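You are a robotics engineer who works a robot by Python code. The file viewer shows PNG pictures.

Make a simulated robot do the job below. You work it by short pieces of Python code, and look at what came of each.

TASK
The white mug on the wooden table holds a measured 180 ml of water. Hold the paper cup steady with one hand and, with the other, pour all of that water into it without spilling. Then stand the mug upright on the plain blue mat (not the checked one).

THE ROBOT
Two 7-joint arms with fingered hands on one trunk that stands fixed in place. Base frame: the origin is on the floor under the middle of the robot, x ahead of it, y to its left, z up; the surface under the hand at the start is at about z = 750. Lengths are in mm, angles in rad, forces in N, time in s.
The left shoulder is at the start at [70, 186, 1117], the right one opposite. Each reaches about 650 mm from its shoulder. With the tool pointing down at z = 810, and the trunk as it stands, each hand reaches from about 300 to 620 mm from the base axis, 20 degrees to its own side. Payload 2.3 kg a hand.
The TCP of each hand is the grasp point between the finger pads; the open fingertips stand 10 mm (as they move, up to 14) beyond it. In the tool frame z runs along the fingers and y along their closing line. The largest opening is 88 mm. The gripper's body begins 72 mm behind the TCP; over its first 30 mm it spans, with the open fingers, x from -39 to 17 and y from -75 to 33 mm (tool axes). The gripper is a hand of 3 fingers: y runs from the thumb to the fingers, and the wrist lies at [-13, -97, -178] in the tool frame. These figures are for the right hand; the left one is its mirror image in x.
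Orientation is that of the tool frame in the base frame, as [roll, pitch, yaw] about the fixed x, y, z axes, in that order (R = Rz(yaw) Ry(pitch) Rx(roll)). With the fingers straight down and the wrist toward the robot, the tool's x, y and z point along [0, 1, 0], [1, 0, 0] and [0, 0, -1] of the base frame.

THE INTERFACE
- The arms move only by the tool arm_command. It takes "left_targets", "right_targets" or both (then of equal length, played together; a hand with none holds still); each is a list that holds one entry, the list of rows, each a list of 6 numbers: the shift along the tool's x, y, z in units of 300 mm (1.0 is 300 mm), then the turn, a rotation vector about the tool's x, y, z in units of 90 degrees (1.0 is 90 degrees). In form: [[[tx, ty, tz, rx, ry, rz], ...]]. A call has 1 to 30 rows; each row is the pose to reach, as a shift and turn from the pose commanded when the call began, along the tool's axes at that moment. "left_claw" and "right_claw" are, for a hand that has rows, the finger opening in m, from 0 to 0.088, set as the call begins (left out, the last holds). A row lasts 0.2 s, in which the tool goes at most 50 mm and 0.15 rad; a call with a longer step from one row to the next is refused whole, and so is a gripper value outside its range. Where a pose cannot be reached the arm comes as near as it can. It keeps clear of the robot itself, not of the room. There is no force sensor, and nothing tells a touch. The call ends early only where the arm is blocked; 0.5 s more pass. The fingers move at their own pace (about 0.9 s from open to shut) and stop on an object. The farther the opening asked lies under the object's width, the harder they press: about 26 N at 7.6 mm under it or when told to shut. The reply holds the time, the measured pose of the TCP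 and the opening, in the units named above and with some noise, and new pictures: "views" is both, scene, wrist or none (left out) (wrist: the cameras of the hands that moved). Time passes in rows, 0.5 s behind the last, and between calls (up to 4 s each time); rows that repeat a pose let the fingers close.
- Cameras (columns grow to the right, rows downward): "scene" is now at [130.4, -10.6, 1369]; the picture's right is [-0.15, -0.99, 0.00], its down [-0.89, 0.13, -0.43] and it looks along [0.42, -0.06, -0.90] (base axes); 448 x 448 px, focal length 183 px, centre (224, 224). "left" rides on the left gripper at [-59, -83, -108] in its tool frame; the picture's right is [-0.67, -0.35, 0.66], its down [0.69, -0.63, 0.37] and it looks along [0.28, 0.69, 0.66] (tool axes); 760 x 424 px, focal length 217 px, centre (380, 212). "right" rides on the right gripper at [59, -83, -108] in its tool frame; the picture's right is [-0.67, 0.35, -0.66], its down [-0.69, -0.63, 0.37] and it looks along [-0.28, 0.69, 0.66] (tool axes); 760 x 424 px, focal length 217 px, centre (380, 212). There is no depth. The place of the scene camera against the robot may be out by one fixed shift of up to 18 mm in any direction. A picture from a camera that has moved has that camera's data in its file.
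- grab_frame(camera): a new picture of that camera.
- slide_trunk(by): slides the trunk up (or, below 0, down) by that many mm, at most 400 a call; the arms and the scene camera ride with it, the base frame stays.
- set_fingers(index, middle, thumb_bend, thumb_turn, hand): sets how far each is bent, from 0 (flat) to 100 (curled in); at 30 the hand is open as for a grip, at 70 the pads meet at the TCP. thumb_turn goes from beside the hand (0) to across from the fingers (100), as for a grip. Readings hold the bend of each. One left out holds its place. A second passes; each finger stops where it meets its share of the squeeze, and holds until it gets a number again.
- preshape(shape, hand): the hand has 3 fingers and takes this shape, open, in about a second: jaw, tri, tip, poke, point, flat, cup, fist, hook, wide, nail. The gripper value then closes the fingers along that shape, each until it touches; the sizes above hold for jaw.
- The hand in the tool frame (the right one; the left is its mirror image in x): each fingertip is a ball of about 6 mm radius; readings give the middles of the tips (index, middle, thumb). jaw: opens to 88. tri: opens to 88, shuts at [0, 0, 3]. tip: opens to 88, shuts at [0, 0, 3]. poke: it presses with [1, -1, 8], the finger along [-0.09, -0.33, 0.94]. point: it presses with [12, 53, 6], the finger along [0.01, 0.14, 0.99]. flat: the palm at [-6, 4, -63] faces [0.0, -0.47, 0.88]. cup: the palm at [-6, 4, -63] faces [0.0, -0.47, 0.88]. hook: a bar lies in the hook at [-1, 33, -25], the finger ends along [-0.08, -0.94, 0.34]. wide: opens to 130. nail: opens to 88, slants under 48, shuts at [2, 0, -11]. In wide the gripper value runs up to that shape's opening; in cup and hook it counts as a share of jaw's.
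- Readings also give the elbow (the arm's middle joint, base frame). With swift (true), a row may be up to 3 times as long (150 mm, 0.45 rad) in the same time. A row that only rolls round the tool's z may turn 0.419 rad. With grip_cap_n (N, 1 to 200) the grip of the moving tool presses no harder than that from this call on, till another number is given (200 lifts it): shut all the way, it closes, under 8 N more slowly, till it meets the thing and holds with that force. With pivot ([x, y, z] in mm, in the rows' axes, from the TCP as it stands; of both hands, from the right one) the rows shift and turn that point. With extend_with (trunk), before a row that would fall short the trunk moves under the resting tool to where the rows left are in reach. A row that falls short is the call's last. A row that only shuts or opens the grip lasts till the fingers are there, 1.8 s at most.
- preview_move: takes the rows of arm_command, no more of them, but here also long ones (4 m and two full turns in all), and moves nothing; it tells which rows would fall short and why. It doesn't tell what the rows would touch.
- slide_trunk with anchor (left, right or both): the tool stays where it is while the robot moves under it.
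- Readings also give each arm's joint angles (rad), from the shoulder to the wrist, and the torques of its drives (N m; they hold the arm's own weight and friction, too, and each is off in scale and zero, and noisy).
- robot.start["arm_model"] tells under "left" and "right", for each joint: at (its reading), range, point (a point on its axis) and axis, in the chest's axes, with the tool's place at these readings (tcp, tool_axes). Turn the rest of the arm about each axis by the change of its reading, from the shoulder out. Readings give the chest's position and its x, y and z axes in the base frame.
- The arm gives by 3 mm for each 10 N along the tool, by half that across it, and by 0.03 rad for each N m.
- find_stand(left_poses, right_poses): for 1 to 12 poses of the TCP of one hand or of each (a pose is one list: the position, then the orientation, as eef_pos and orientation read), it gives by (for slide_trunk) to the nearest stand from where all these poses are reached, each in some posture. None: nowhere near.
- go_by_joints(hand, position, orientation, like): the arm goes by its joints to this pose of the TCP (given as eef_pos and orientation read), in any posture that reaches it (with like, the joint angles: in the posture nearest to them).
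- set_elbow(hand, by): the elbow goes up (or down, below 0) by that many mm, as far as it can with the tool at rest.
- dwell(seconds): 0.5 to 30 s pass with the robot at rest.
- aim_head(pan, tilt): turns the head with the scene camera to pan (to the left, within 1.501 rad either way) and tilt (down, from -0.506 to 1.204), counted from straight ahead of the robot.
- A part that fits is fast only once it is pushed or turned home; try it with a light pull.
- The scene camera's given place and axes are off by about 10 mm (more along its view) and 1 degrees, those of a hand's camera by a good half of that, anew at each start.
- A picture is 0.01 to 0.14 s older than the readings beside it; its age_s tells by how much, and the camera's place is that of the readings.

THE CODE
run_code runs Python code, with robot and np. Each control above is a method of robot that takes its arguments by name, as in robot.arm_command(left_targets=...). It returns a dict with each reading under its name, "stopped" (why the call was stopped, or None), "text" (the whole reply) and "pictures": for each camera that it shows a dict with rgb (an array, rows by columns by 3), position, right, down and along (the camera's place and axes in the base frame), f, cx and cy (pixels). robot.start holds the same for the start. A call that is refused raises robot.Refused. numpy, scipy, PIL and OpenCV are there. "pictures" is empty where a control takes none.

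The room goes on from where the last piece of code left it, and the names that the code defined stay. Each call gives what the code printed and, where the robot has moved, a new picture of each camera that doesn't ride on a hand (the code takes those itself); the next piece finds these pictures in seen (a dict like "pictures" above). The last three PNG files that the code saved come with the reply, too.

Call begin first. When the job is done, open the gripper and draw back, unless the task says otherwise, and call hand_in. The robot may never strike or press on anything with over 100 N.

Request:
begin()

```text
The code runs in /workdir/runs/start0.
time_s: 0.0
left_eef_pos: [431.7, 178.9, 1113.0]
left_orientation: [3.141, 0.001, 1.57]
left_grip_width: 87.8
left_shape: jaw
left_bend: [30.0, 30.0, 30.0, 97.0]
left_fingertips: [[-5.0, 48.9, 1.4], [9.5, 50.1, 2.5], [0.1, -50.4, 1.1]]
left_joint angles: [2.74, 0.674, 0.747, 1.775, 1.918, 1.052, -2.304]
left_joint torques: [3.75, -1.32, 2.03, -1.74, -0.21, -0.26, 0.06]
left_elbow: [159.8, 318.8, 1285.5]
right_eef_pos: [423.8, -165.4, 1161.4]
right_orientation: [3.142, 0.0, 1.569]
right_grip_width: 87.4
right_shape: jaw
right_bend: [30.0, 30.0, 30.0, 97.0]
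right_fingertips: [[5.7, 48.4, 1.4], [-8.6, 49.8, 4.1], [0.3, -49.8, 1.3]]
right_joint angles: [2.976, 0.384, 0.459, 1.625, -0.74, -0.962, 0.553]
right_joint torques: [3.9, -0.63, 1.53, -2.7, -0.11, 0.32, 0.02]
right_elbow: [127.3, -261.8, 1326.7]
trunk travel left (down, up): [-675.0, 165.0]
chest position: [4.1, -0.0, 1117.4]
chest axes: [[1.0, -0.0004, -0.0039], [0.0004, 1.0, -0.0003], [0.0039, 0.0003, 1.0]]
head pan, tilt: [-0.147, 1.122]
at 0 s; pictures: scene
```

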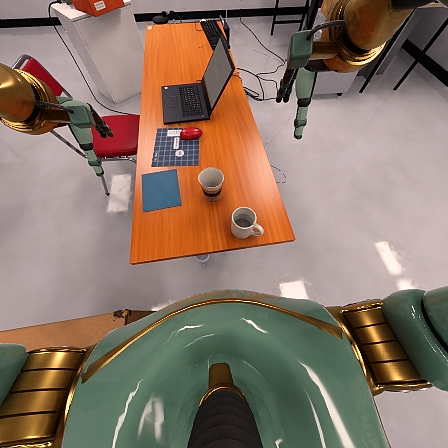

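```python
import json, numpy as np
from PIL import Image
print(robot.start.keys())
print(robot.start['arm_model'])
for k,v in robot.start['pictures'].items():
    print(k,{a:b for a,b in v.items() if a!='rgb'})
P={}
for c in ['scene','left','right']:
    r=robot.grab_frame(camera=c)
    P[c]=r['pictures'][c]
    print(c,{a:b for a,b in P[c].items() if a!='rgb'})
Image.fromarray(P['scene']['rgb']).crop((110,90,330,290)).resize((1100,1000),Image.LANCZOS).save('s.png')
Image.fromarray(P['left']['rgb']).save('l.png')
Image.fromarray(P['right']['rgb']).save('r.png')
```

```text
dict_keys(['stopped', 'text', 'time_s', 'left_eef_pos', 'left_orientation', 'left_grip_width', 'left_shape', 'left_bend', 'left_fingertips', 'left_joint angles', 'left_joint torques', 'left_elbow', 'right_eef_pos', 'right_orientation', 'right_grip_width', 'right_shape', 'right_bend', 'right_fingertips', 'right_joint angles', 'right_joint torques', 'right_elbow', 'trunk travel left (down, up)', 'chest position', 'chest axes', 'head pan, tilt', 'pictures', 'arm_model'])
{'left': {'at': [2.74087, 0.67317, 0.7463, 1.77465, 1.91742, 1.05174, -2.30314], 'range': [[-1.15192, 2.96706], [-0.40143, 2.56563], [-2.56563, 2.56563], [0.03491, 2.51327], [-2.86234, 2.86234], [-2.00713, 2.00713], [-3.00197, 3.00197]], 'point': [[65.6, 131.8, 0.0], [65.6, 185.6, 0.0], [86.4, 228.3, 49.5], [154.1, 315.9, 167.5], [216.4, 283.9, 181.5], [325.8, 191.1, 175.5], [359.2, 191.1, 131.8]], 'axis': [[0.0, -1.0, -0.0003], [-0.9223, -0.0001, 0.3865], [-0.3022, -0.6233, -0.7213], [0.4493, 0.5742, -0.6844], [-0.7622, 0.646, 0.0417], [0.591, 0.6681, 0.452], [-0.6075, -0.0001, 0.7944]], 'slides': [False, False, False, False, False, False, False], 'tcp': [424.0, 178.4, -1.7], 'tool_axes': [[0.0004, 1.0, 0.0005], [1.0, -0.0004, 0.0071],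 [0.0071, 0.0005, -1.0]]}, 'right': {'at': [2.97544, 0.38362, 0.4592, 1.62438, -0.73932, -0.96203, 0.55327], 'range': [[-1.15192, 2.96706], [-0.40143, 2.56563], [-2.56563, 2.56563], [0.03491, 2.51327], [-2.86234, 2.86234], [-2.00713, 2.00713], [-3.00197, 3.00197]], 'point': [[65.6, -132.6, -0.1], [65.6, -186.3, -0.1], [75.9, -212.0, 62.7], [120.9, -262.5, 209.7], [186.4, -241.6, 228.7], [316.0, -179.7, 224.4], [349.4, -179.7, 180.7]], 'axis': [[0.0, -1.0, -0.0003], [0.9869, 0.0001, -0.1616], [0.1498, -0.3746, 0.915], [-0.3832, 0.8312, 0.403], [0.9021, 0.4304, -0.03], [0.4168, -0.8513, 0.3186], [0.6074, 0.0001, -0.7944]], 'slides': [False, False, False, False, False, False, False], 'tcp': [414.1, -167.0, 47.3], 'tool_axes': [[0.0008, 1.0, 0.0007], [1.0, -0.0008, 0.007], [0.007, 0.0006, -1.0]]}}
scene {'position': array([ 130.4,  -10.6, 1369. ]), 'right': array([-1.464e-01, -9.892e-01,  9.000e-04]), 'down': array([-0.8933,  0.1318, -0.4296]), 'along': array([ 0.4249, -0.0637, -0.903 ]), 'f': 182.9, 'cx': 224.0, 'cy': 224.0, 'age_s': 0.041}
right {'position': array([ 340. , -108.2, 1272. ]), 'right': array([ 0.3482, -0.6704,  0.6552]), 'down': array([-0.6308, -0.6846, -0.3653]), 'along': array([ 0.6935, -0.2862, -0.6613]), 'f': 216.7, 'cx': 380.0, 'cy': 212.0, 'age_s': 0.019}
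left {'position': array([ 350.6,  119.8, 1220.4]), 'right': array([-0.3503, -0.6688, -0.6558]), 'down': array([-0.6294,  0.6866, -0.364 ]), 'along': array([ 0.6937,  0.2852, -0.6614]), 'f': 216.7, 'cx': 380.0, 'cy': 212.0, 'age_s': 0.021}
scene {'position': array([ 130.4,  -10.6, 1369. ]), 'right': array([-1.464e-01, -9.892e-01,  9.000e-04]), 'down': array([-0.8933,  0.1318, -0.4296]), 'along': array([ 0.4249, -0.0637, -0.903 ]), 'f': 182.9, 'cx': 224.0, 'cy': 224.0, 'age_s': 0.041}
left {'position': array([ 350.6,  119.8, 1220.4]), 'right': array([-0.3503, -0.6688, -0.6558]), 'down': array([-0.6294,  0.6866, -0.364 ]), 'along': array([ 0.6937,  0.2852, -0.6614]), 'f': 216.7, 'cx': 380.0, 'cy': 212.0, 'age_s': 0.021}
right {'position': array([ 340. , -108.2, 1272. ]), 'right': array([ 0.3482, -0.6704,  0.6552]), 'down': array([-0.6308, -0.6846, -0.3653]), 'along': array([ 0.6935, -0.2862, -0.6613]), 'f': 216.7, 'cx': 380.0, 'cy': 212.0, 'age_s': 0.019}
at 0 s; pictures: s.png, l.png, r.png
```

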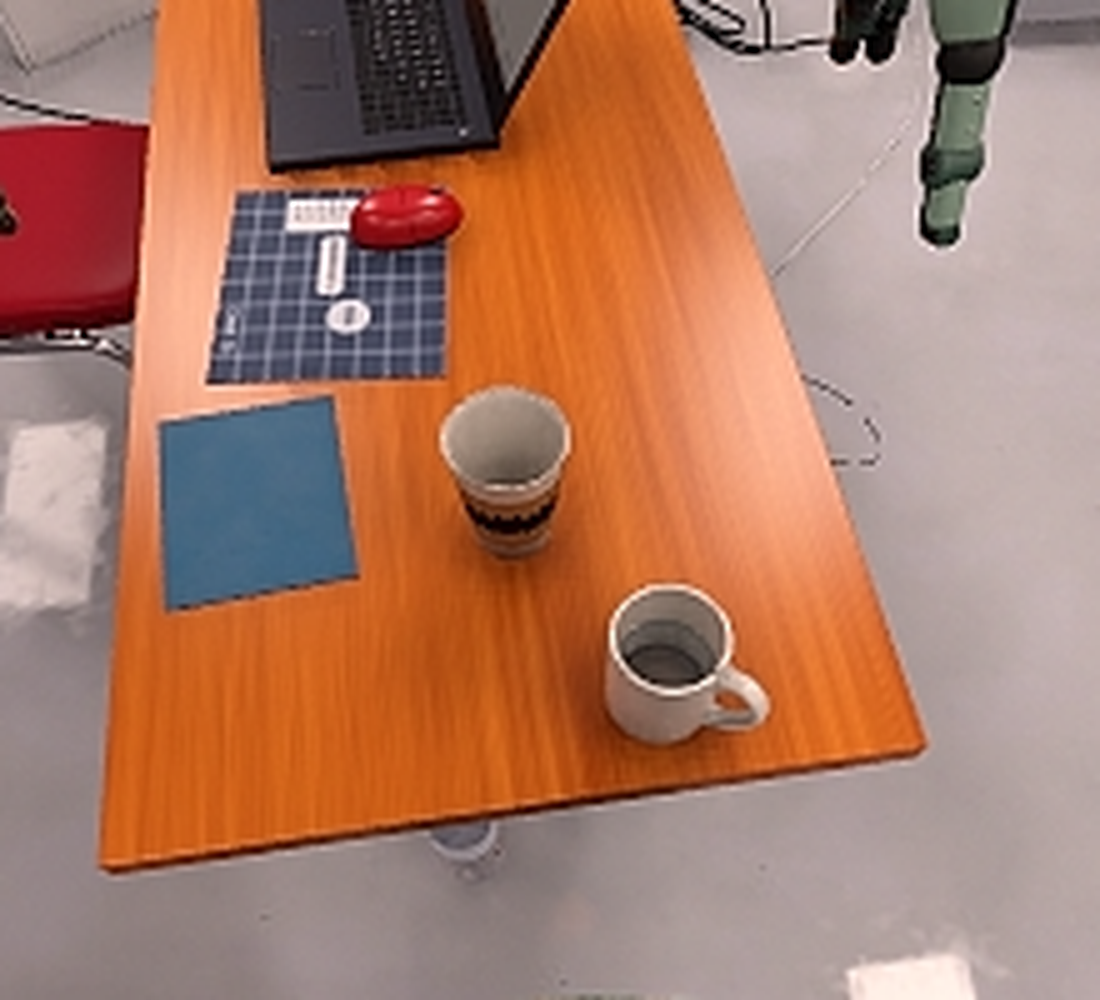

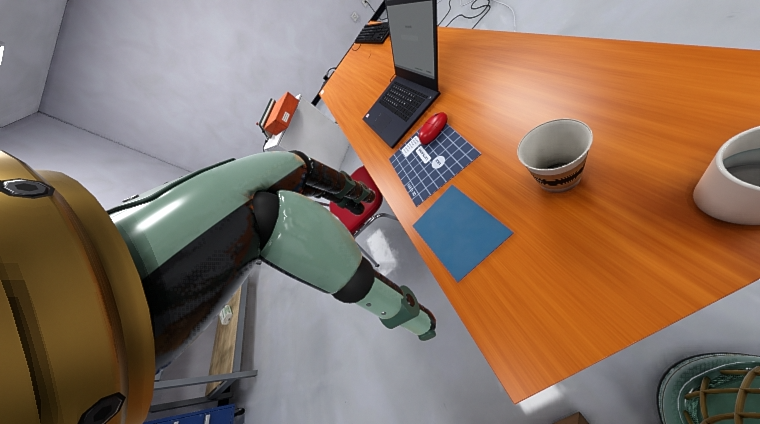

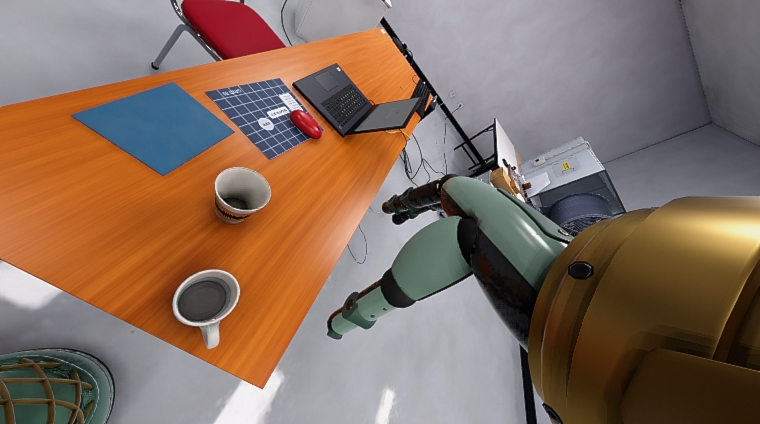

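```python
import cv2
from scipy.spatial.transform import Rotation as Rot
from scipy.optimize import least_squares
from PIL import ImageDraw
np.set_printoptions(precision=3,suppress=True,linewidth=150)
def ray(p,u,v):
    d=np.array(p['along'])+np.array(p['right'])*(u-p['cx'])/p['f']+np.array(p['down'])*(v-p['cy'])/p['f']
    return np.array(p['position'],float),d/np.linalg.norm(d)
def onz(p,u,v,z):
    o,d=ray(p,u,v); return o+d*(z-o[2])/d[2]
def proj(p,X):
    X=np.asarray(X,float)-np.array(p['position'])
    z=X@np.array(p['along'])
    return np.stack([p['cx']+p['f']*(X@np.array(p['right']))/z,p['cy']+p['f']*(X@np.array(p['down']))/z],-1)
def tri(obs):
    A=np.zeros((3,3));b=np.zeros(3)
    for p,u,v in obs:
        o,d=ray(p,u,v);M=np.eye(3)-np.outer(d,d);A+=M;b+=M@o
    X=np.linalg.solve(A,b)
    return X,[np.round(proj(p,X)-np.array([u,v]),1).tolist() for p,u,v in obs]
def zoom(p,box,s,name,grid=10,pts=None):
    im=Image.fromarray(p['rgb']).crop(box).resize(((box[2]-box[0])*s,(box[3]-box[1])*s),Image.BICUBIC)
    d=ImageDraw.Draw(im)
    if grid:
        for u in range((box[0]//grid+1)*grid,box[2],grid):
            x=(u-box[0])*s; d.line([(x,0),(x,8)],fill='yellow'); d.text((x+2,8),str(u),fill='yellow')
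        for v in range((box[1]//grid+1)*grid,box[3],grid):
            y=(v-box[1])*s; d.line([(0,y),(8,y)],fill='yellow'); d.text((10,y-5),str(v),fill='yellow')
    if pts is not None:
        for u,v in pts:
            x=(u-box[0])*s;y=(v-box[1])*s
            d.ellipse([x-1.2,y-1.2,x+1.2,y+1.2],fill='lime')
    im.save(name); return im
S,L,Rr=P['scene'],P['left'],P['right']
P0=dict(P)
print('table near left',tri([(S,130.5,263.3),(L,515.5,404)]))
print('table near right',tri([(S,295.3,239),(Rr,262,388.5)]))
print('mat far left',tri([(S,142,174.5),(L,412,226),(Rr,175,82)]))
print('mat far right',tri([(S,176.4,169),(L,453,184),(Rr,235,132)]))
print('mat near right',tri([(S,181.8,205.4),(L,513,233),(Rr,165,175.5)]))
print('mat near left',tri([(S,143.3,212),(L,458,282),(Rr,71,115)]))
print('cup rim',tri([(S,211,177.8),(L,555,144),(Rr,243,189)]))
print('mug rim',tri([(S,244,218),(Rr,206,297)]))
zoom(L,(490,90,760,240),5,'l.png');zoom(Rr,(140,150,300,370),5,'r.png');zoom(S,(185,155,275,250),10,'s.png')
```

```text
table near left (array([322.249, 281.404, 748.92 ]), [[0.3, -0.1], [-0.3, 0.5]])
table near right (array([ 335.121, -312.077,  718.648]), [[-0.7, -0.0], [0.8, 1.0]])
mat far left (array([696.616, 254.442, 764.203]), [[-0.1, -0.6], [0.8, 1.2], [0.8, -0.1]])
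mat far right (array([698.147, 106.396, 773.309]), [[0.3, -0.9], [0.4, 1.5], [-0.1, 0.0]])
mat near right (array([527.602,  96.69 , 751.968]), [[0.3, -0.6], [-0.4, 1.0], [-0.3, 0.7]])
mat near left (array([513.621, 242.093, 758.596]), [[0.3, -0.3], [0.4, 1.4], [1.3, -0.5]])
cup rim (array([543.814, -28.454, 876.604]), [[0.3, -0.9], [-0.5, 1.3], [-0.8, 0.9]])
mug rim (array([ 393.855, -114.921,  836.064]), [[-0.4, -0.1], [0.4, 0.9]])
at 0 s; pictures: l.png, r.png, s.png
```

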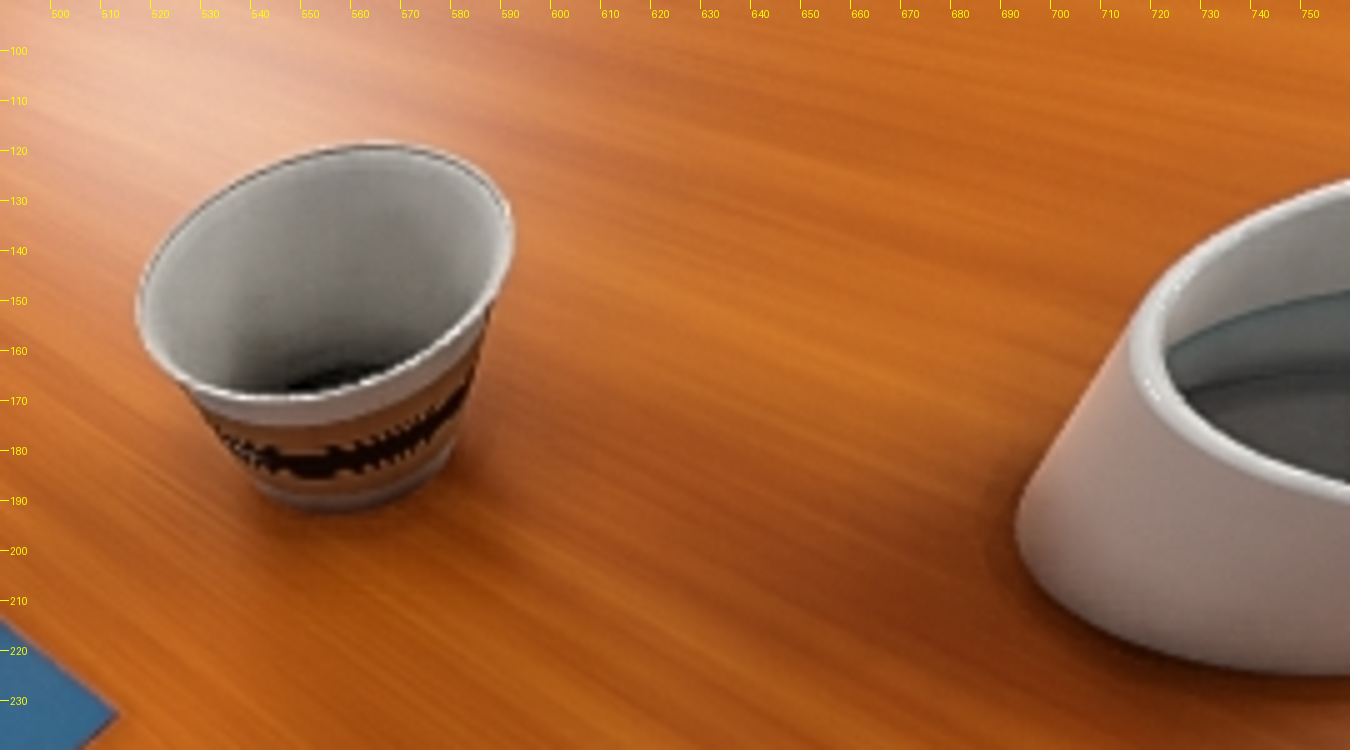

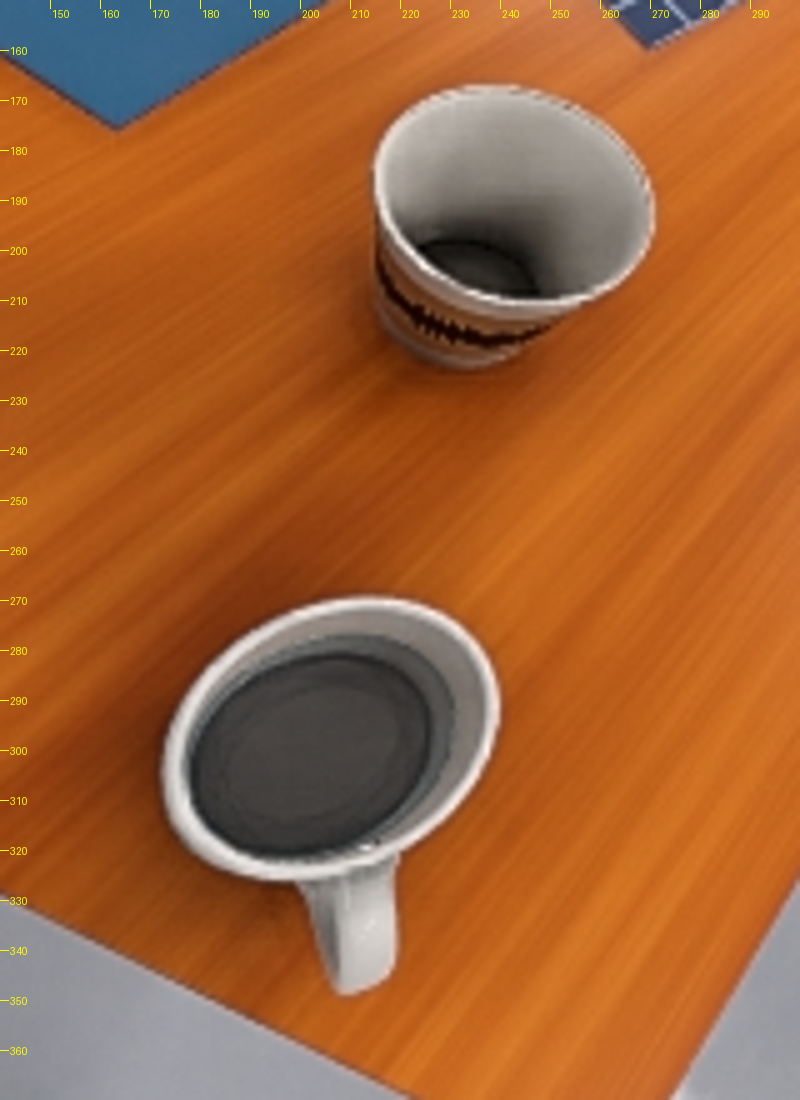

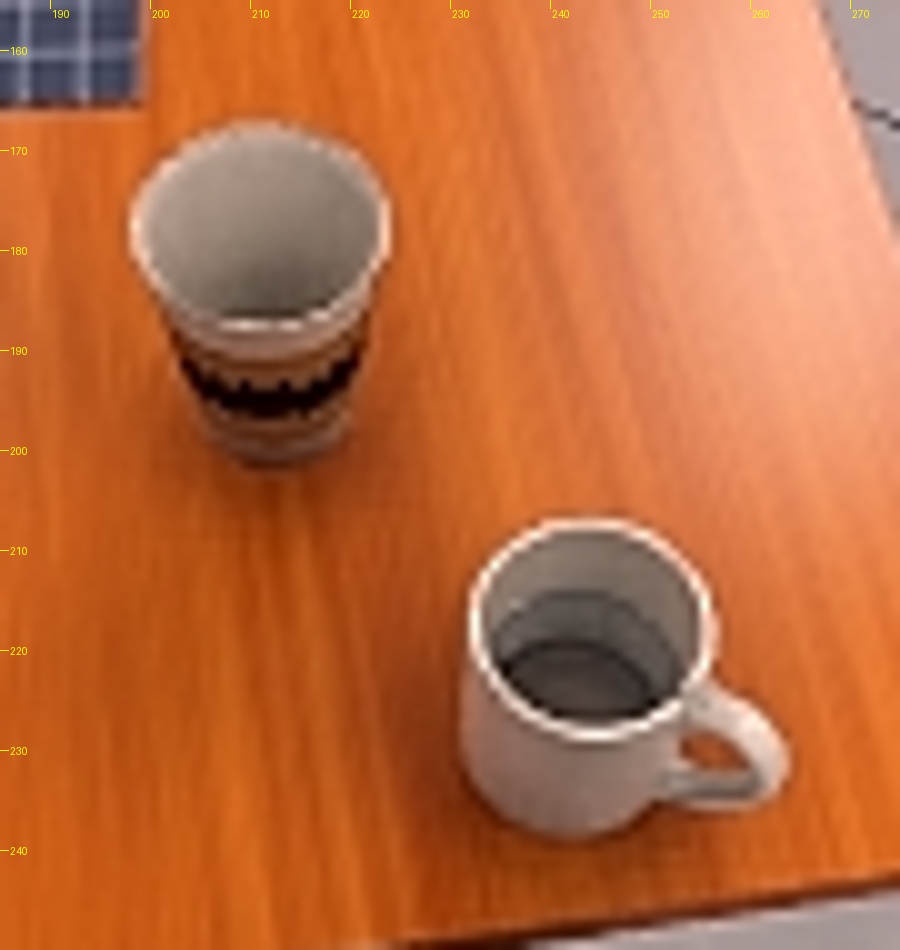

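```python
AM=robot.start['arm_model']
def rpy2R(o): return Rot.from_euler('xyz',o).as_matrix()
def R2rpy(R): return Rot.from_matrix(R).as_euler('xyz')
def rv(v): return Rot.from_rotvec(v).as_matrix()
def fk(h,q,full=False):
    m=AM[h];R=np.eye(3);t=np.zeros(3);pts=[];axs=[]
    for i in range(7):
        a=np.array(m['axis'][i]);a=a/np.linalg.norm(a);p=np.array(m['point'][i])
        pts.append(R@p+t);axs.append(R@a)
        th=q[i]-m['at'][i];K=np.array([[0,-a[2],a[1]],[a[2],0,-a[0]],[-a[1],a[0],0]])
        Ri=np.eye(3)+np.sin(th)*K+(1-np.cos(th))*K@K
        t=t+R@(p-Ri@p);R=R@Ri
    T=np.array(m['tool_axes']).T
    U,_,Vt=np.linalg.svd(T);T=U@Vt
    out=(R@np.array(m['tcp'])+t,R@T)
    return out+(np.array(pts),np.array(axs)) if full else out
def ik(h,p,R,cz,q0,w=0.02):
    pc=np.array(p)-np.array([8,0,cz]);lo,hi=np.array(AM[h]['range']).T
    q0=np.clip(q0,lo+1e-3,hi-1e-3)
    def f(q):
        a,B=fk(h,q)
        return np.r_[(a-pc)/100,Rot.from_matrix(B@R.T).as_rotvec()*2,w*(q-q0)]
    s=least_squares(f,q0,bounds=(lo,hi),max_nfev=60)
    return s.x,np.linalg.norm(s.fun[:6])
def sideR(h,head,pitch):
    a=np.radians(head);b=np.radians(pitch)
    z=np.array([np.cos(a)*np.cos(b),np.sin(a)*np.cos(b),-np.sin(b)])
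    s=1 if h=='left' else -1
    y=s*np.array([-np.sin(a),np.cos(a),0]);x=np.cross(y,z)
    return np.stack([x,y,z],1)
def pose6(p,R): return [float(x) for x in p]+[float(x) for x in R2rpy(R)]
for z in (830,800):
  print('handle tip',onz(S,263,231,z),onz(Rr,211,348,z), 'rim',onz(S,244,218,845),onz(Rr,206,297,845))
print(tri([(S,262.5,230.5),(Rr,212,346)]))
rng=np.random.default_rng(0)
def sols(h,p,R,cz,n=12):
    lo,hi=np.array(AM[h]['range']).T;out=[]
    for k in range(n):
        q,e=ik(h,p,R,cz,rng.uniform(lo,hi),w=0.002)
        if e<0.02:
            el=fk(h,q,True)[2][3]+[8,0,cz];out.append((q,el))
    return out
for name,h,p,R in [('mug','left',[395,-115,800],sideR('left',-90,15)),('cup','right',[545,-28,805],sideR('right',80,15)),('mat','left',[600,175,800],sideR('left',-20,15))]:
    print(name)
    for q,el in sols(h,p,R,1000): print('  ',q,el)
r=robot.find_stand(left_poses=[pose6([395,-115,800],sideR('left',-90,15)),pose6([600,175,800],sideR('left',-20,15))],right_poses=[pose6([545,-28,805],sideR('right',80,15))])
print(r['text'])
```

```text
handle tip [ 341.189 -168.67   830.   ] [ 348.218 -169.072  830.   ] rim [ 388.74  -114.475  845.   ] [ 393.422 -113.473  845.   ]
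handle tip [ 352.921 -177.468  800.   ] [ 348.776 -173.204  800.   ] rim [ 388.74  -114.475  845.   ] [ 393.422 -113.473  845.   ]
(array([ 350.644, -171.779,  811.851]), [[-0.3, -0.1], [0.4, 0.6]])
mug
   [ 0.424  0.289  2.19   1.823 -2.862 -0.471  1.657] [178.837 232.897 801.157]
   [ 1.346  0.343  1.065  1.824 -0.631  0.732  0.343] [288.005 243.472 940.506]
   [ 0.669  0.406  1.884  1.823 -0.096  0.444 -0.851] [215.546 255.857 833.362]
   [ 1.442  0.285  0.943  1.824 -0.646  0.801  0.477] [294.961 231.919 958.615]
   [ 1.584  0.162  0.753  1.823  2.498 -0.921 -2.454] [302.169 206.885 987.234]
   [ 1.402  0.311  0.995  1.823  2.5   -0.771 -2.721] [292.177 237.238 950.843]
cup
   [ 1.044  0.597  1.723  1.273 -2.567  0.068  2.024] [ 250.433 -295.993  901.987]
   [0.985 0.587 1.828 1.273 2.791 0.061 2.882] [ 246.332 -294.345  893.224]
   [ 0.73   0.464  2.321  1.274  1.572  0.306 -2.525] [ 227.347 -273.665  852.862]
   [0.989 0.588 1.82  1.273 2.862 0.06  2.816] [ 246.65  -294.503  893.903]
   [ 1.684 -0.278 -0.407  1.273 -0.583  1.226  2.016] [ 297.079 -132.269 1004.894]
   [ 1.68   0.269  0.421  1.273 -1.123  0.772  1.557] [ 297.623 -238.09  1004.236]
   [ 0.909  0.565  1.966  1.273 -1.083 -0.111  0.382] [ 240.942 -290.791  881.712]
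   [ 1.129  0.602  1.575  1.274  1.174 -0.128 -1.623] [ 256.216 -296.882  914.388]
   [ 0.738  0.471  2.304  1.273 -1.555 -0.296  0.615] [ 228.003 -274.788  854.227]
mat
   [ 1.706 -0.401 -0.362  1.364  0.679  0.84   1.531] [ 288.226  103.602 1008.354]
   [ 1.014  0.534  1.711  1.365 -0.317  1.131  0.008] [252.701 282.388 893.18 ]
   [ 0.996  0.531  1.74   1.365 -0.329  1.126 -0.01 ] [251.265 281.975 890.444]
   [ 1.385  0.477  1.09   1.365 -0.051  1.197  0.389] [280.777 272.496 951.156]
   [ 0.618  0.335  2.431  1.364 -0.602  0.931 -0.453] [216.448 246.626 830.528]
   [ 1.075  0.539  1.61   1.365 -0.277  1.148  0.068] [257.496 283.188 902.455]
   [ 1.68   0.187  0.452  1.365 -2.862 -1.147 -2.285] [ 301.134  218.197 1005.068]
   [1.71  0.117 0.349 1.364 0.338 1.122 0.942] [ 302.468  204.436 1011.147]
   [ 1.288  0.513  1.258  1.365 -0.127  1.188  0.281] [273.577 278.801 935.338]
by: -300.0
at 0 s; pictures: scene
```

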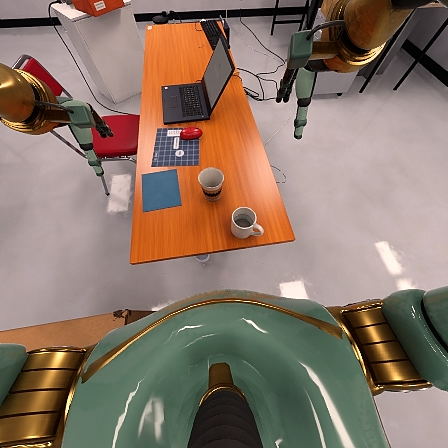

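```python
def fs(l=None,r=None):
    k={}
    if l: k['left_poses']=l
    if r: k['right_poses']=r
    return robot.find_stand(**k)['text'].replace('\n',' ')
for hd in (-70,-80,-90,-100,-110):
    print('mug',hd,[fs(l=[pose6([393,-114,800],sideR('left',hd,pt))]) for pt in (10,20,30)])
for hd in (60,70,80,90):
    print('cup',hd,[fs(r=[pose6([545,-28,805],sideR('right',hd,pt))]) for pt in (10,20,30)])
for hd in (-40,-20,0,20):
    print('mat',hd,[fs(l=[pose6([600,175,800],sideR('left',hd,pt))]) for pt in (10,20,30)])
```

```text
mug -70 ['by: -100.0', 'by: -100.0', 'by: 0.0']
mug -80 ['by: -100.0', 'by: -100.0', 'by: 0.0']
mug -90 ['by: -100.0', 'by: -100.0', 'by: 0.0']
mug -100 ['by: -100.0', 'by: -100.0', 'by: -100.0']
mug -110 ['by: -200.0', 'by: -100.0', 'by: -100.0']
cup 60 ['by: -200.0', 'by: -100.0', 'by: -100.0']
cup 70 ['by: -200.0', 'by: -200.0', 'by: -200.0']
cup 80 ['by: -300.0', 'by: -200.0', 'by: -200.0']
cup 90 ['by: -300.0', 'by: -200.0', 'by: -200.0']
mat -40 ['by: -200.0', 'by: -200.0', 'by: -200.0']
mat -20 ['by: -200.0', 'by: -200.0', 'by: -200.0']
mat 0 ['by: -300.0', 'by: -300.0', 'by: -200.0']
mat 20 ['by: None', 'by: None', 'by: None']
at 0 s; pictures: scene
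```

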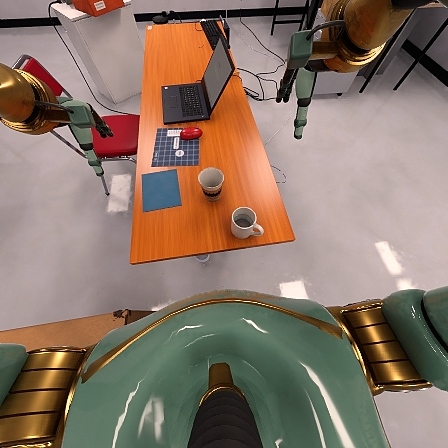

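```python
r=robot.aim_head(pan=1.2,tilt=0.9);HL=r['pictures']['scene']
r=robot.aim_head(pan=-1.2,tilt=0.9);HR=r['pictures']['scene']
r=robot.aim_head(pan=0,tilt=0.45);HF=r['pictures']['scene']
for n,p in (('a',HL),('b',HR),('c',HF)):
    Image.fromarray(p['rgb']).resize((896,896),Image.BICUBIC).save(n+'.png')
    print({a:b for a,b in p.items() if a!='rgb'})
```

```text
{'position': array([  90.1,   90.2, 1388.2]), 'right': array([ 0.932, -0.361, -0.004]), 'down': array([-0.286, -0.732, -0.619]), 'along': array([ 0.221,  0.578, -0.786]), 'f': 182.9, 'cx': 224.0, 'cy': 224.0, 'age_s': 0.039}
{'position': array([  89.9,  -89.2, 1388.3]), 'right': array([-0.933, -0.36 ,  0.004]), 'down': array([-0.285,  0.731, -0.62 ]), 'along': array([ 0.221, -0.579, -0.785]), 'f': 182.9, 'cx': 224.0, 'cy': 224.0, 'age_s': 0.037}
{'position': array([ 177.4,    0.5, 1437.8]), 'right': array([ 0., -1.,  0.]), 'down': array([-0.44 , -0.   , -0.898]), 'along': array([ 0.898,  0.   , -0.44 ]), 'f': 182.9, 'cx': 224.0, 'cy': 224.0, 'age_s': 0.036}
at 6 s; pictures: scene, a.png, b.png, c.png
```

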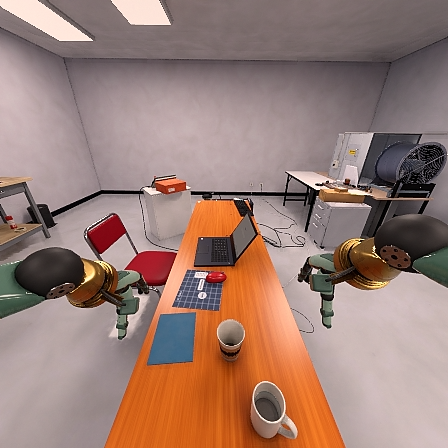

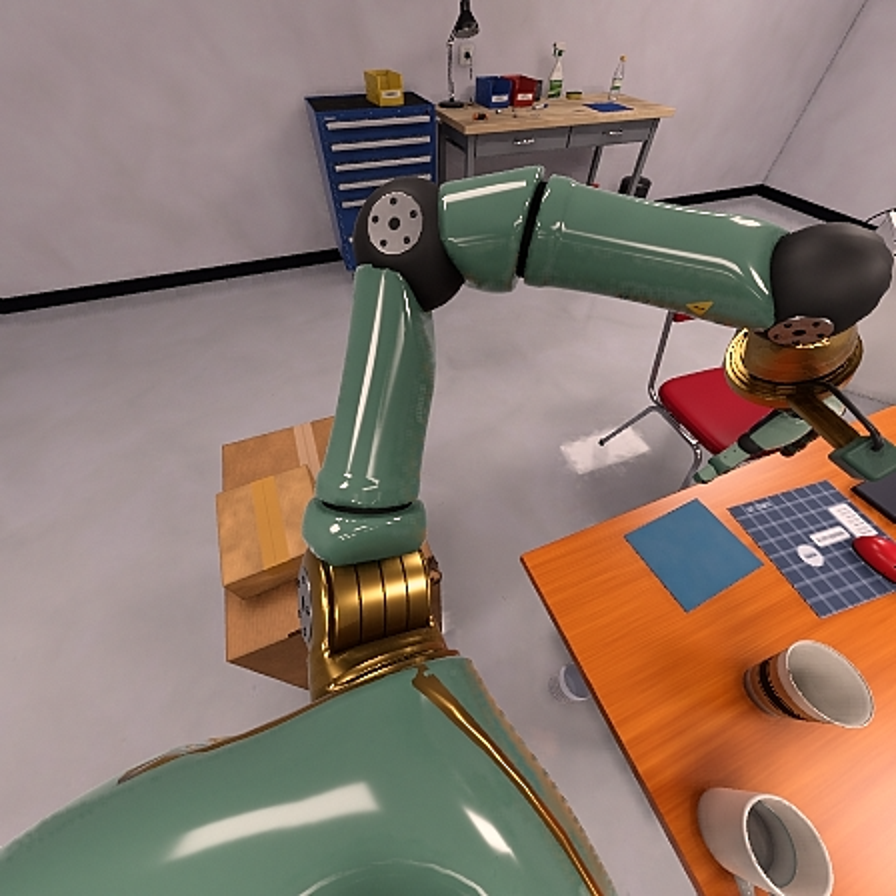

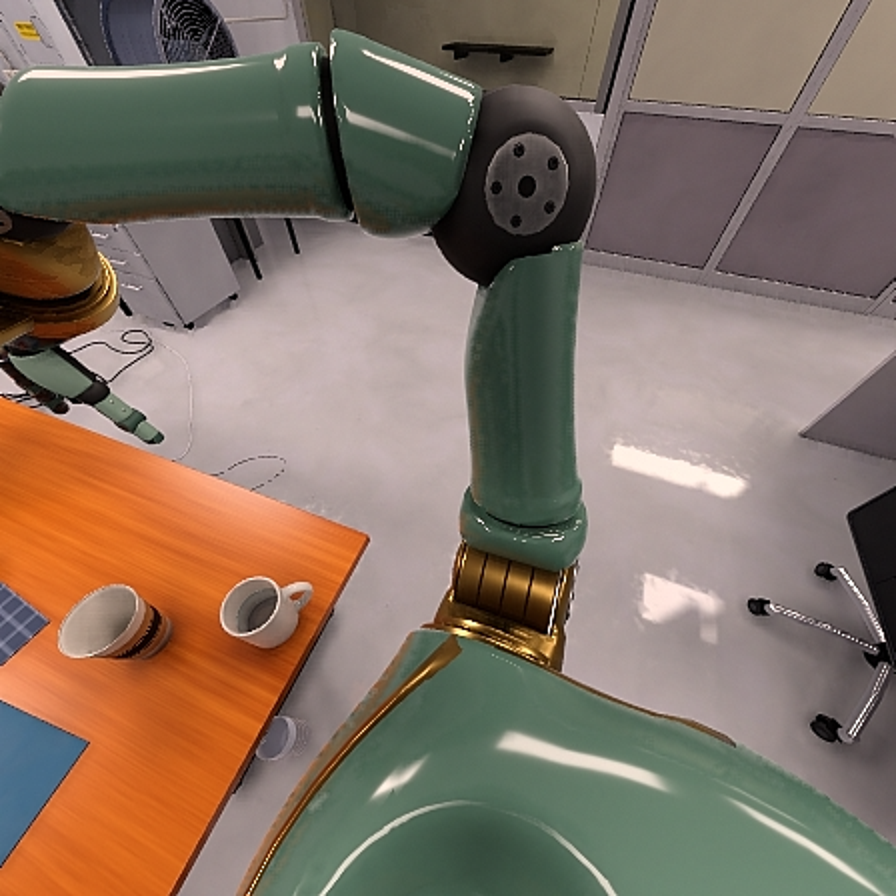

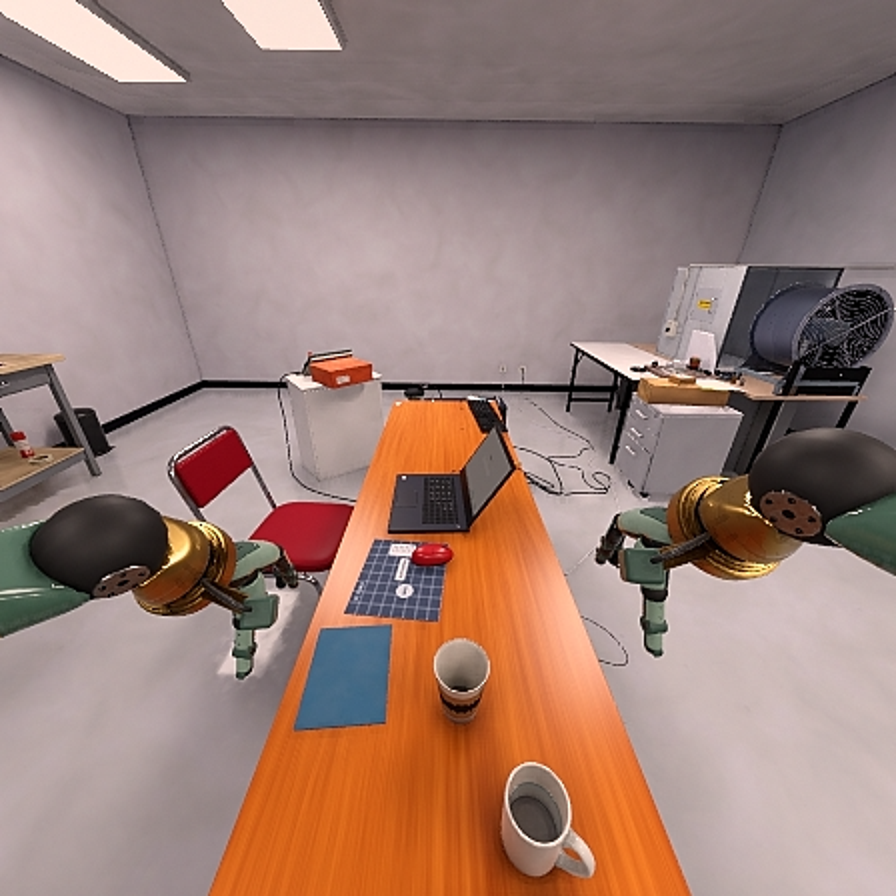

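```python
print('box',tri([(HL,333/2,417/2),(S,128,309.5)]))
CZ=917
def pourpose(head,pitch,tilt,lip,dz=48,rad=40):
    a=np.radians(head);fwd=np.array([np.cos(a),np.sin(a),0]);pd=np.array([np.sin(a),-np.cos(a),0])
    Rt=rv(fwd*np.radians(tilt))
    return np.array(lip)-Rt@(pd*rad+np.array([0,0,dz])),Rt@sideR('left',head,pitch)
for q0 in ([1.0,0.6,1.3,1.9,-0.5,0.6,0.2],[1.3,0.7,0.9,1.9,-0.6,0.7,0.5]):
    q=np.array(q0);print()
    seq=[('pre',[393,-30,800],sideR('left',-95,20)),('grasp',[393,-114,800],sideR('left',-95,20)),('lift',[393,-114,900],sideR('left',-95,20)),('mid',[430,30,900],sideR('left',-60,20))]
    for t in (0,20,40,60,80,100,120,60,0):
        seq.append((f'pour{t}',)+pourpose(-35,20,t,[552,-15,900]))
    seq.append(('mat',[600,175,800],sideR('left',-35,20)))
    for n,p,R in seq:
        q,e=ik('left',p,R,CZ,q);o=fk('left',q,True)[2]+[8,0,CZ]
        print(n,q,round(e,3),o[3].round(),o[5].round())
q=np.array([1.2,0.6,1.2,1.5,-0.5,0.3,0.0])
for n,p,R in [('pre',[530,-110,805],sideR('right',80,20)),('cup',[545,-28,805],sideR('right',80,20))]:
    q,e=ik('right',p,R,CZ,q);o=fk('right',q,True)[2]+[8,0,CZ]
    print(n,q,round(e,3),o[3].round(),o[5].round())
```

```text
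box (array([ 108.341, -116.322, 1591.056]), [[-3.1, 1.9], [-1.2, -4.8]])

pre [ 1.662  0.812  1.131  2.152 -0.286  0.359  0.031] 0.0 [246. 337. 924.] [311. 149. 849.]
grasp [ 1.653  0.431  1.165  2.011 -0.145  0.574  0.036] 0.0 [290. 262. 927.] [311.  65. 849.]
lift [2.096 0.425 1.14  2.049 0.226 0.453 0.071] 0.0 [ 266.  261. 1018.] [311.  65. 949.]
mid [2.288 0.724 0.982 2.429 0.399 1.042 0.118] 0.0 [ 220.  323. 1029.] [260. 130. 949.]
pour0 [1.934 0.19  1.011 1.599 0.519 1.19  0.183] 0.0 [291. 210. 988.] [379.  37. 901.]
pour20 [1.963 0.127 0.87  1.585 0.344 1.299 0.122] 0.0 [291. 197. 992.] [381.  39. 881.]
pour40 [1.987 0.061 0.721 1.557 0.184 1.399 0.047] 0.0 [290. 184. 995.] [386.  47. 864.]
pour60 [ 2.006 -0.005  0.567  1.517  0.036  1.487 -0.04 ] 0.0 [289. 172. 997.] [395.  59. 851.]
pour80 [ 2.024 -0.071  0.41   1.471 -0.1    1.564 -0.139] 0.0 [287. 160. 998.] [405.  75. 844.]
pour100 [ 2.039 -0.136  0.252  1.424 -0.226  1.627 -0.252] 0.0 [ 285.  149. 1000.] [417.  91. 844.]
pour120 [ 2.056 -0.203  0.094  1.381 -0.344  1.676 -0.377] 0.0 [ 282.  137. 1002.] [427. 106. 850.]
pour60 [ 2.005 -0.002  0.57   1.517  0.034  1.487 -0.043] 0.0 [289. 173. 996.] [395.  59. 851.]
pour0 [1.939 0.187 1.005 1.599 0.522 1.187 0.188] 0.0 [291. 209. 989.] [379.  37. 901.]
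mat [1.84  0.659 0.853 1.618 0.111 0.844 0.272] 0.0 [262. 312. 954.] [404. 194. 849.]

pre [ 1.825  0.742  0.931  2.152 -0.545  0.419  0.383] 0.0 [252. 326. 950.] [311. 149. 849.]
grasp [ 1.819  0.347  0.977  2.011 -0.311  0.617  0.362] 0.0 [291. 245. 960.] [311.  65. 849.]
lift [ 2.231  0.356  0.989  2.05  -0.014  0.437  0.427] 0.0 [ 256.  247. 1043.] [311.  65. 949.]
mid [2.525 0.556 0.719 2.429 0.309 0.948 0.42 ] 0.0 [ 204.  293. 1073.] [260. 130. 949.]
pour0 [2.088 0.068 0.785 1.599 0.627 1.075 0.378] 0.0 [ 281.  185. 1017.] [379.  37. 901.]
pour20 [ 2.099 -0.017  0.652  1.585  0.477  1.214  0.327] 0.0 [ 280.  168. 1017.] [381.  39. 881.]
pour40 [ 2.1   -0.1    0.507  1.556  0.344  1.343  0.257] 0.0 [ 279.  152. 1015.] [386.  47. 864.]
pour60 [ 2.093 -0.179  0.354  1.517  0.223  1.46   0.169] 0.0 [ 278.  137. 1011.] [395.  59. 851.]
pour80 [ 2.08  -0.251  0.195  1.471  0.11   1.562  0.064] 0.0 [ 277.  124. 1006.] [405.  75. 844.]
pour100 [ 2.066 -0.317  0.031  1.424  0.001  1.649 -0.056] 0.0 [ 275.  114. 1001.] [417.  91. 844.]
pour120 [ 2.052 -0.378 -0.134  1.381 -0.105  1.718 -0.192] 0.0 [273. 104. 996.] [427. 106. 850.]
pour60 [ 2.088 -0.167  0.368  1.517  0.211  1.463  0.155] 0.0 [ 279.  139. 1010.] [395.  59. 851.]
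pour0 [2.079 0.077 0.8   1.599 0.62  1.084 0.365] 0.0 [ 281.  187. 1015.] [379.  37. 901.]
mat [1.962 0.549 0.629 1.618 0.109 0.826 0.487] 0.0 [267. 293. 978.] [404. 194. 849.]
pre [ 1.513  0.957  1.377  1.559 -0.385 -0.115  0.112] 0.0 [ 223. -360.  904.] [ 405. -262.  854.]
cup [ 1.611  0.674  1.228  1.512 -0.279  0.105  0.149] 0.0 [ 266. -312.  918.] [ 420. -180.  854.]
at 6 s; pictures: none, as the robot has not moved
```

```python
ST={}
CMD={}
def upd(r):
    for k,v in r.items():
        if k not in('pictures',): ST[k]=v
    return r
def meas(h): return np.array(ST[h+'_eef_pos'],float),rpy2R(ST[h+'_orientation'])
def show(h):
    p,R=meas(h);s=''
    if h in CMD: s=f"err {(p-CMD[h][0]).round(1)} {np.degrees(Rot.from_matrix(R@CMD[h][1].T).as_rotvec()).round(1)}"
    print(h,p,s,'w',ST[h+'_grip_width'],'q',ST[h+'_joint angles'],'el',ST[h+'_elbow'],'stop',ST['stopped'],'chest',ST['chest position'][2])
def gobj(h,p,R,like):
    r=upd(robot.go_by_joints(hand=h,position=[float(x) for x in p],orientation=[float(x) for x in R2rpy(R)],like=[float(x) for x in like]))
    CMD[h]=(np.array(p,float),R);show(h);return r
pl,Rl=[450,130,1150],sideR('left',-65,30)
ql,e=ik('left',pl,Rl,1117,np.array([1.9,0.8,1.1,2.1,0,0.6,0.1]));print(ql,e,fk('left',ql,True)[2][3]+[8,0,1117])
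pr,Rr_=[480,-170,1170],sideR('right',65,30)
qr,e=ik('right',pr,Rr_,1117,np.array([1.9,0.9,1.2,1.9,0,0.3,0.1]));print(qr,e,fk('right',qr,True)[2][3]+[8,0,1117])
r=gobj('left',pl,Rl,ql);print(r['text'][:300])
r=gobj('right',pr,Rr_,qr);print(r['text'][:300])
r=upd(robot.aim_head(pan=0,tilt=0.9))
VIEWS=[('scene',P0['scene'],None),('left',P0['left'],None),('right',P0['right'],None)]
def snap(cams=('scene','left','right'),save=True):
    out={}
    for c in cams:
        r=upd(robot.grab_frame(camera=c));out[c]=r['pictures'][c]
        if save:
            im=Image.fromarray(out[c]['rgb']);im.resize((im.width*2,im.height*2),Image.BICUBIC).save(c+'.png')
    return out
P1=snap()
```

```text
[ 2.312  1.188  1.246  2.143  1.276  0.774 -1.115] 0.001370560374155848 [ 156.342  389.606 1183.339]
[ 2.141  1.194  1.458  1.885  1.5    0.804 -1.481] 0.001594267598742115 [ 163.655 -390.613 1171.929]
left [ 450.4  130.  1150.1] err [0.4 0.  0.1] [ 0.1 -0.1  0. ] w 87.8 q [2.389, 1.175, 1.168, 2.147, 1.279, 0.75, -1.096] el [149.6, 388.6, 1188.7] stop None chest 1116.7
time_s: 8.6
left_eef_pos: [450.4, 130.0, 1150.1]
left_orientation: [3.137, 1.047, 2.004]
left_grip_width: 87.8
left_shape: jaw
left_bend: [30.0, 30.0, 30.0, 97.0]
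left_fingertips: [[-5.0, 48.9, 1.4], [9.5, 50.1, 2.5], [0.1, -50.4, 1.1]]
left_joint angles: [2.389, 1.175, 1.168, 2.147, 1.279, 0.75, -1
right [ 481.1 -170.7 1169.3] err [ 1.1 -0.7 -0.7] [-0.2  0.  -0.3] w 87.7 q [2.21, 1.19, 1.388, 1.888, 1.508, 0.789, -1.47] el [159.3, -386.4, 1178.2] stop None chest 1116.9
time_s: 12.2
left_eef_pos: [449.8, 127.3, 1149.0]
left_orientation: [3.134, 1.047, 2.001]
left_grip_width: 87.8
left_shape: jaw
left_bend: [30.0, 30.0, 30.0, 97.0]
left_fingertips: [[-5.0, 48.9, 1.4], [9.5, 50.1, 2.5], [0.1, -50.4, 1.1]]
left_joint angles: [2.353, 1.18, 1.211, 2.147, 1.276, 0.766, -
at 14 s; pictures: scene, scene.png, left.png, right.png
```

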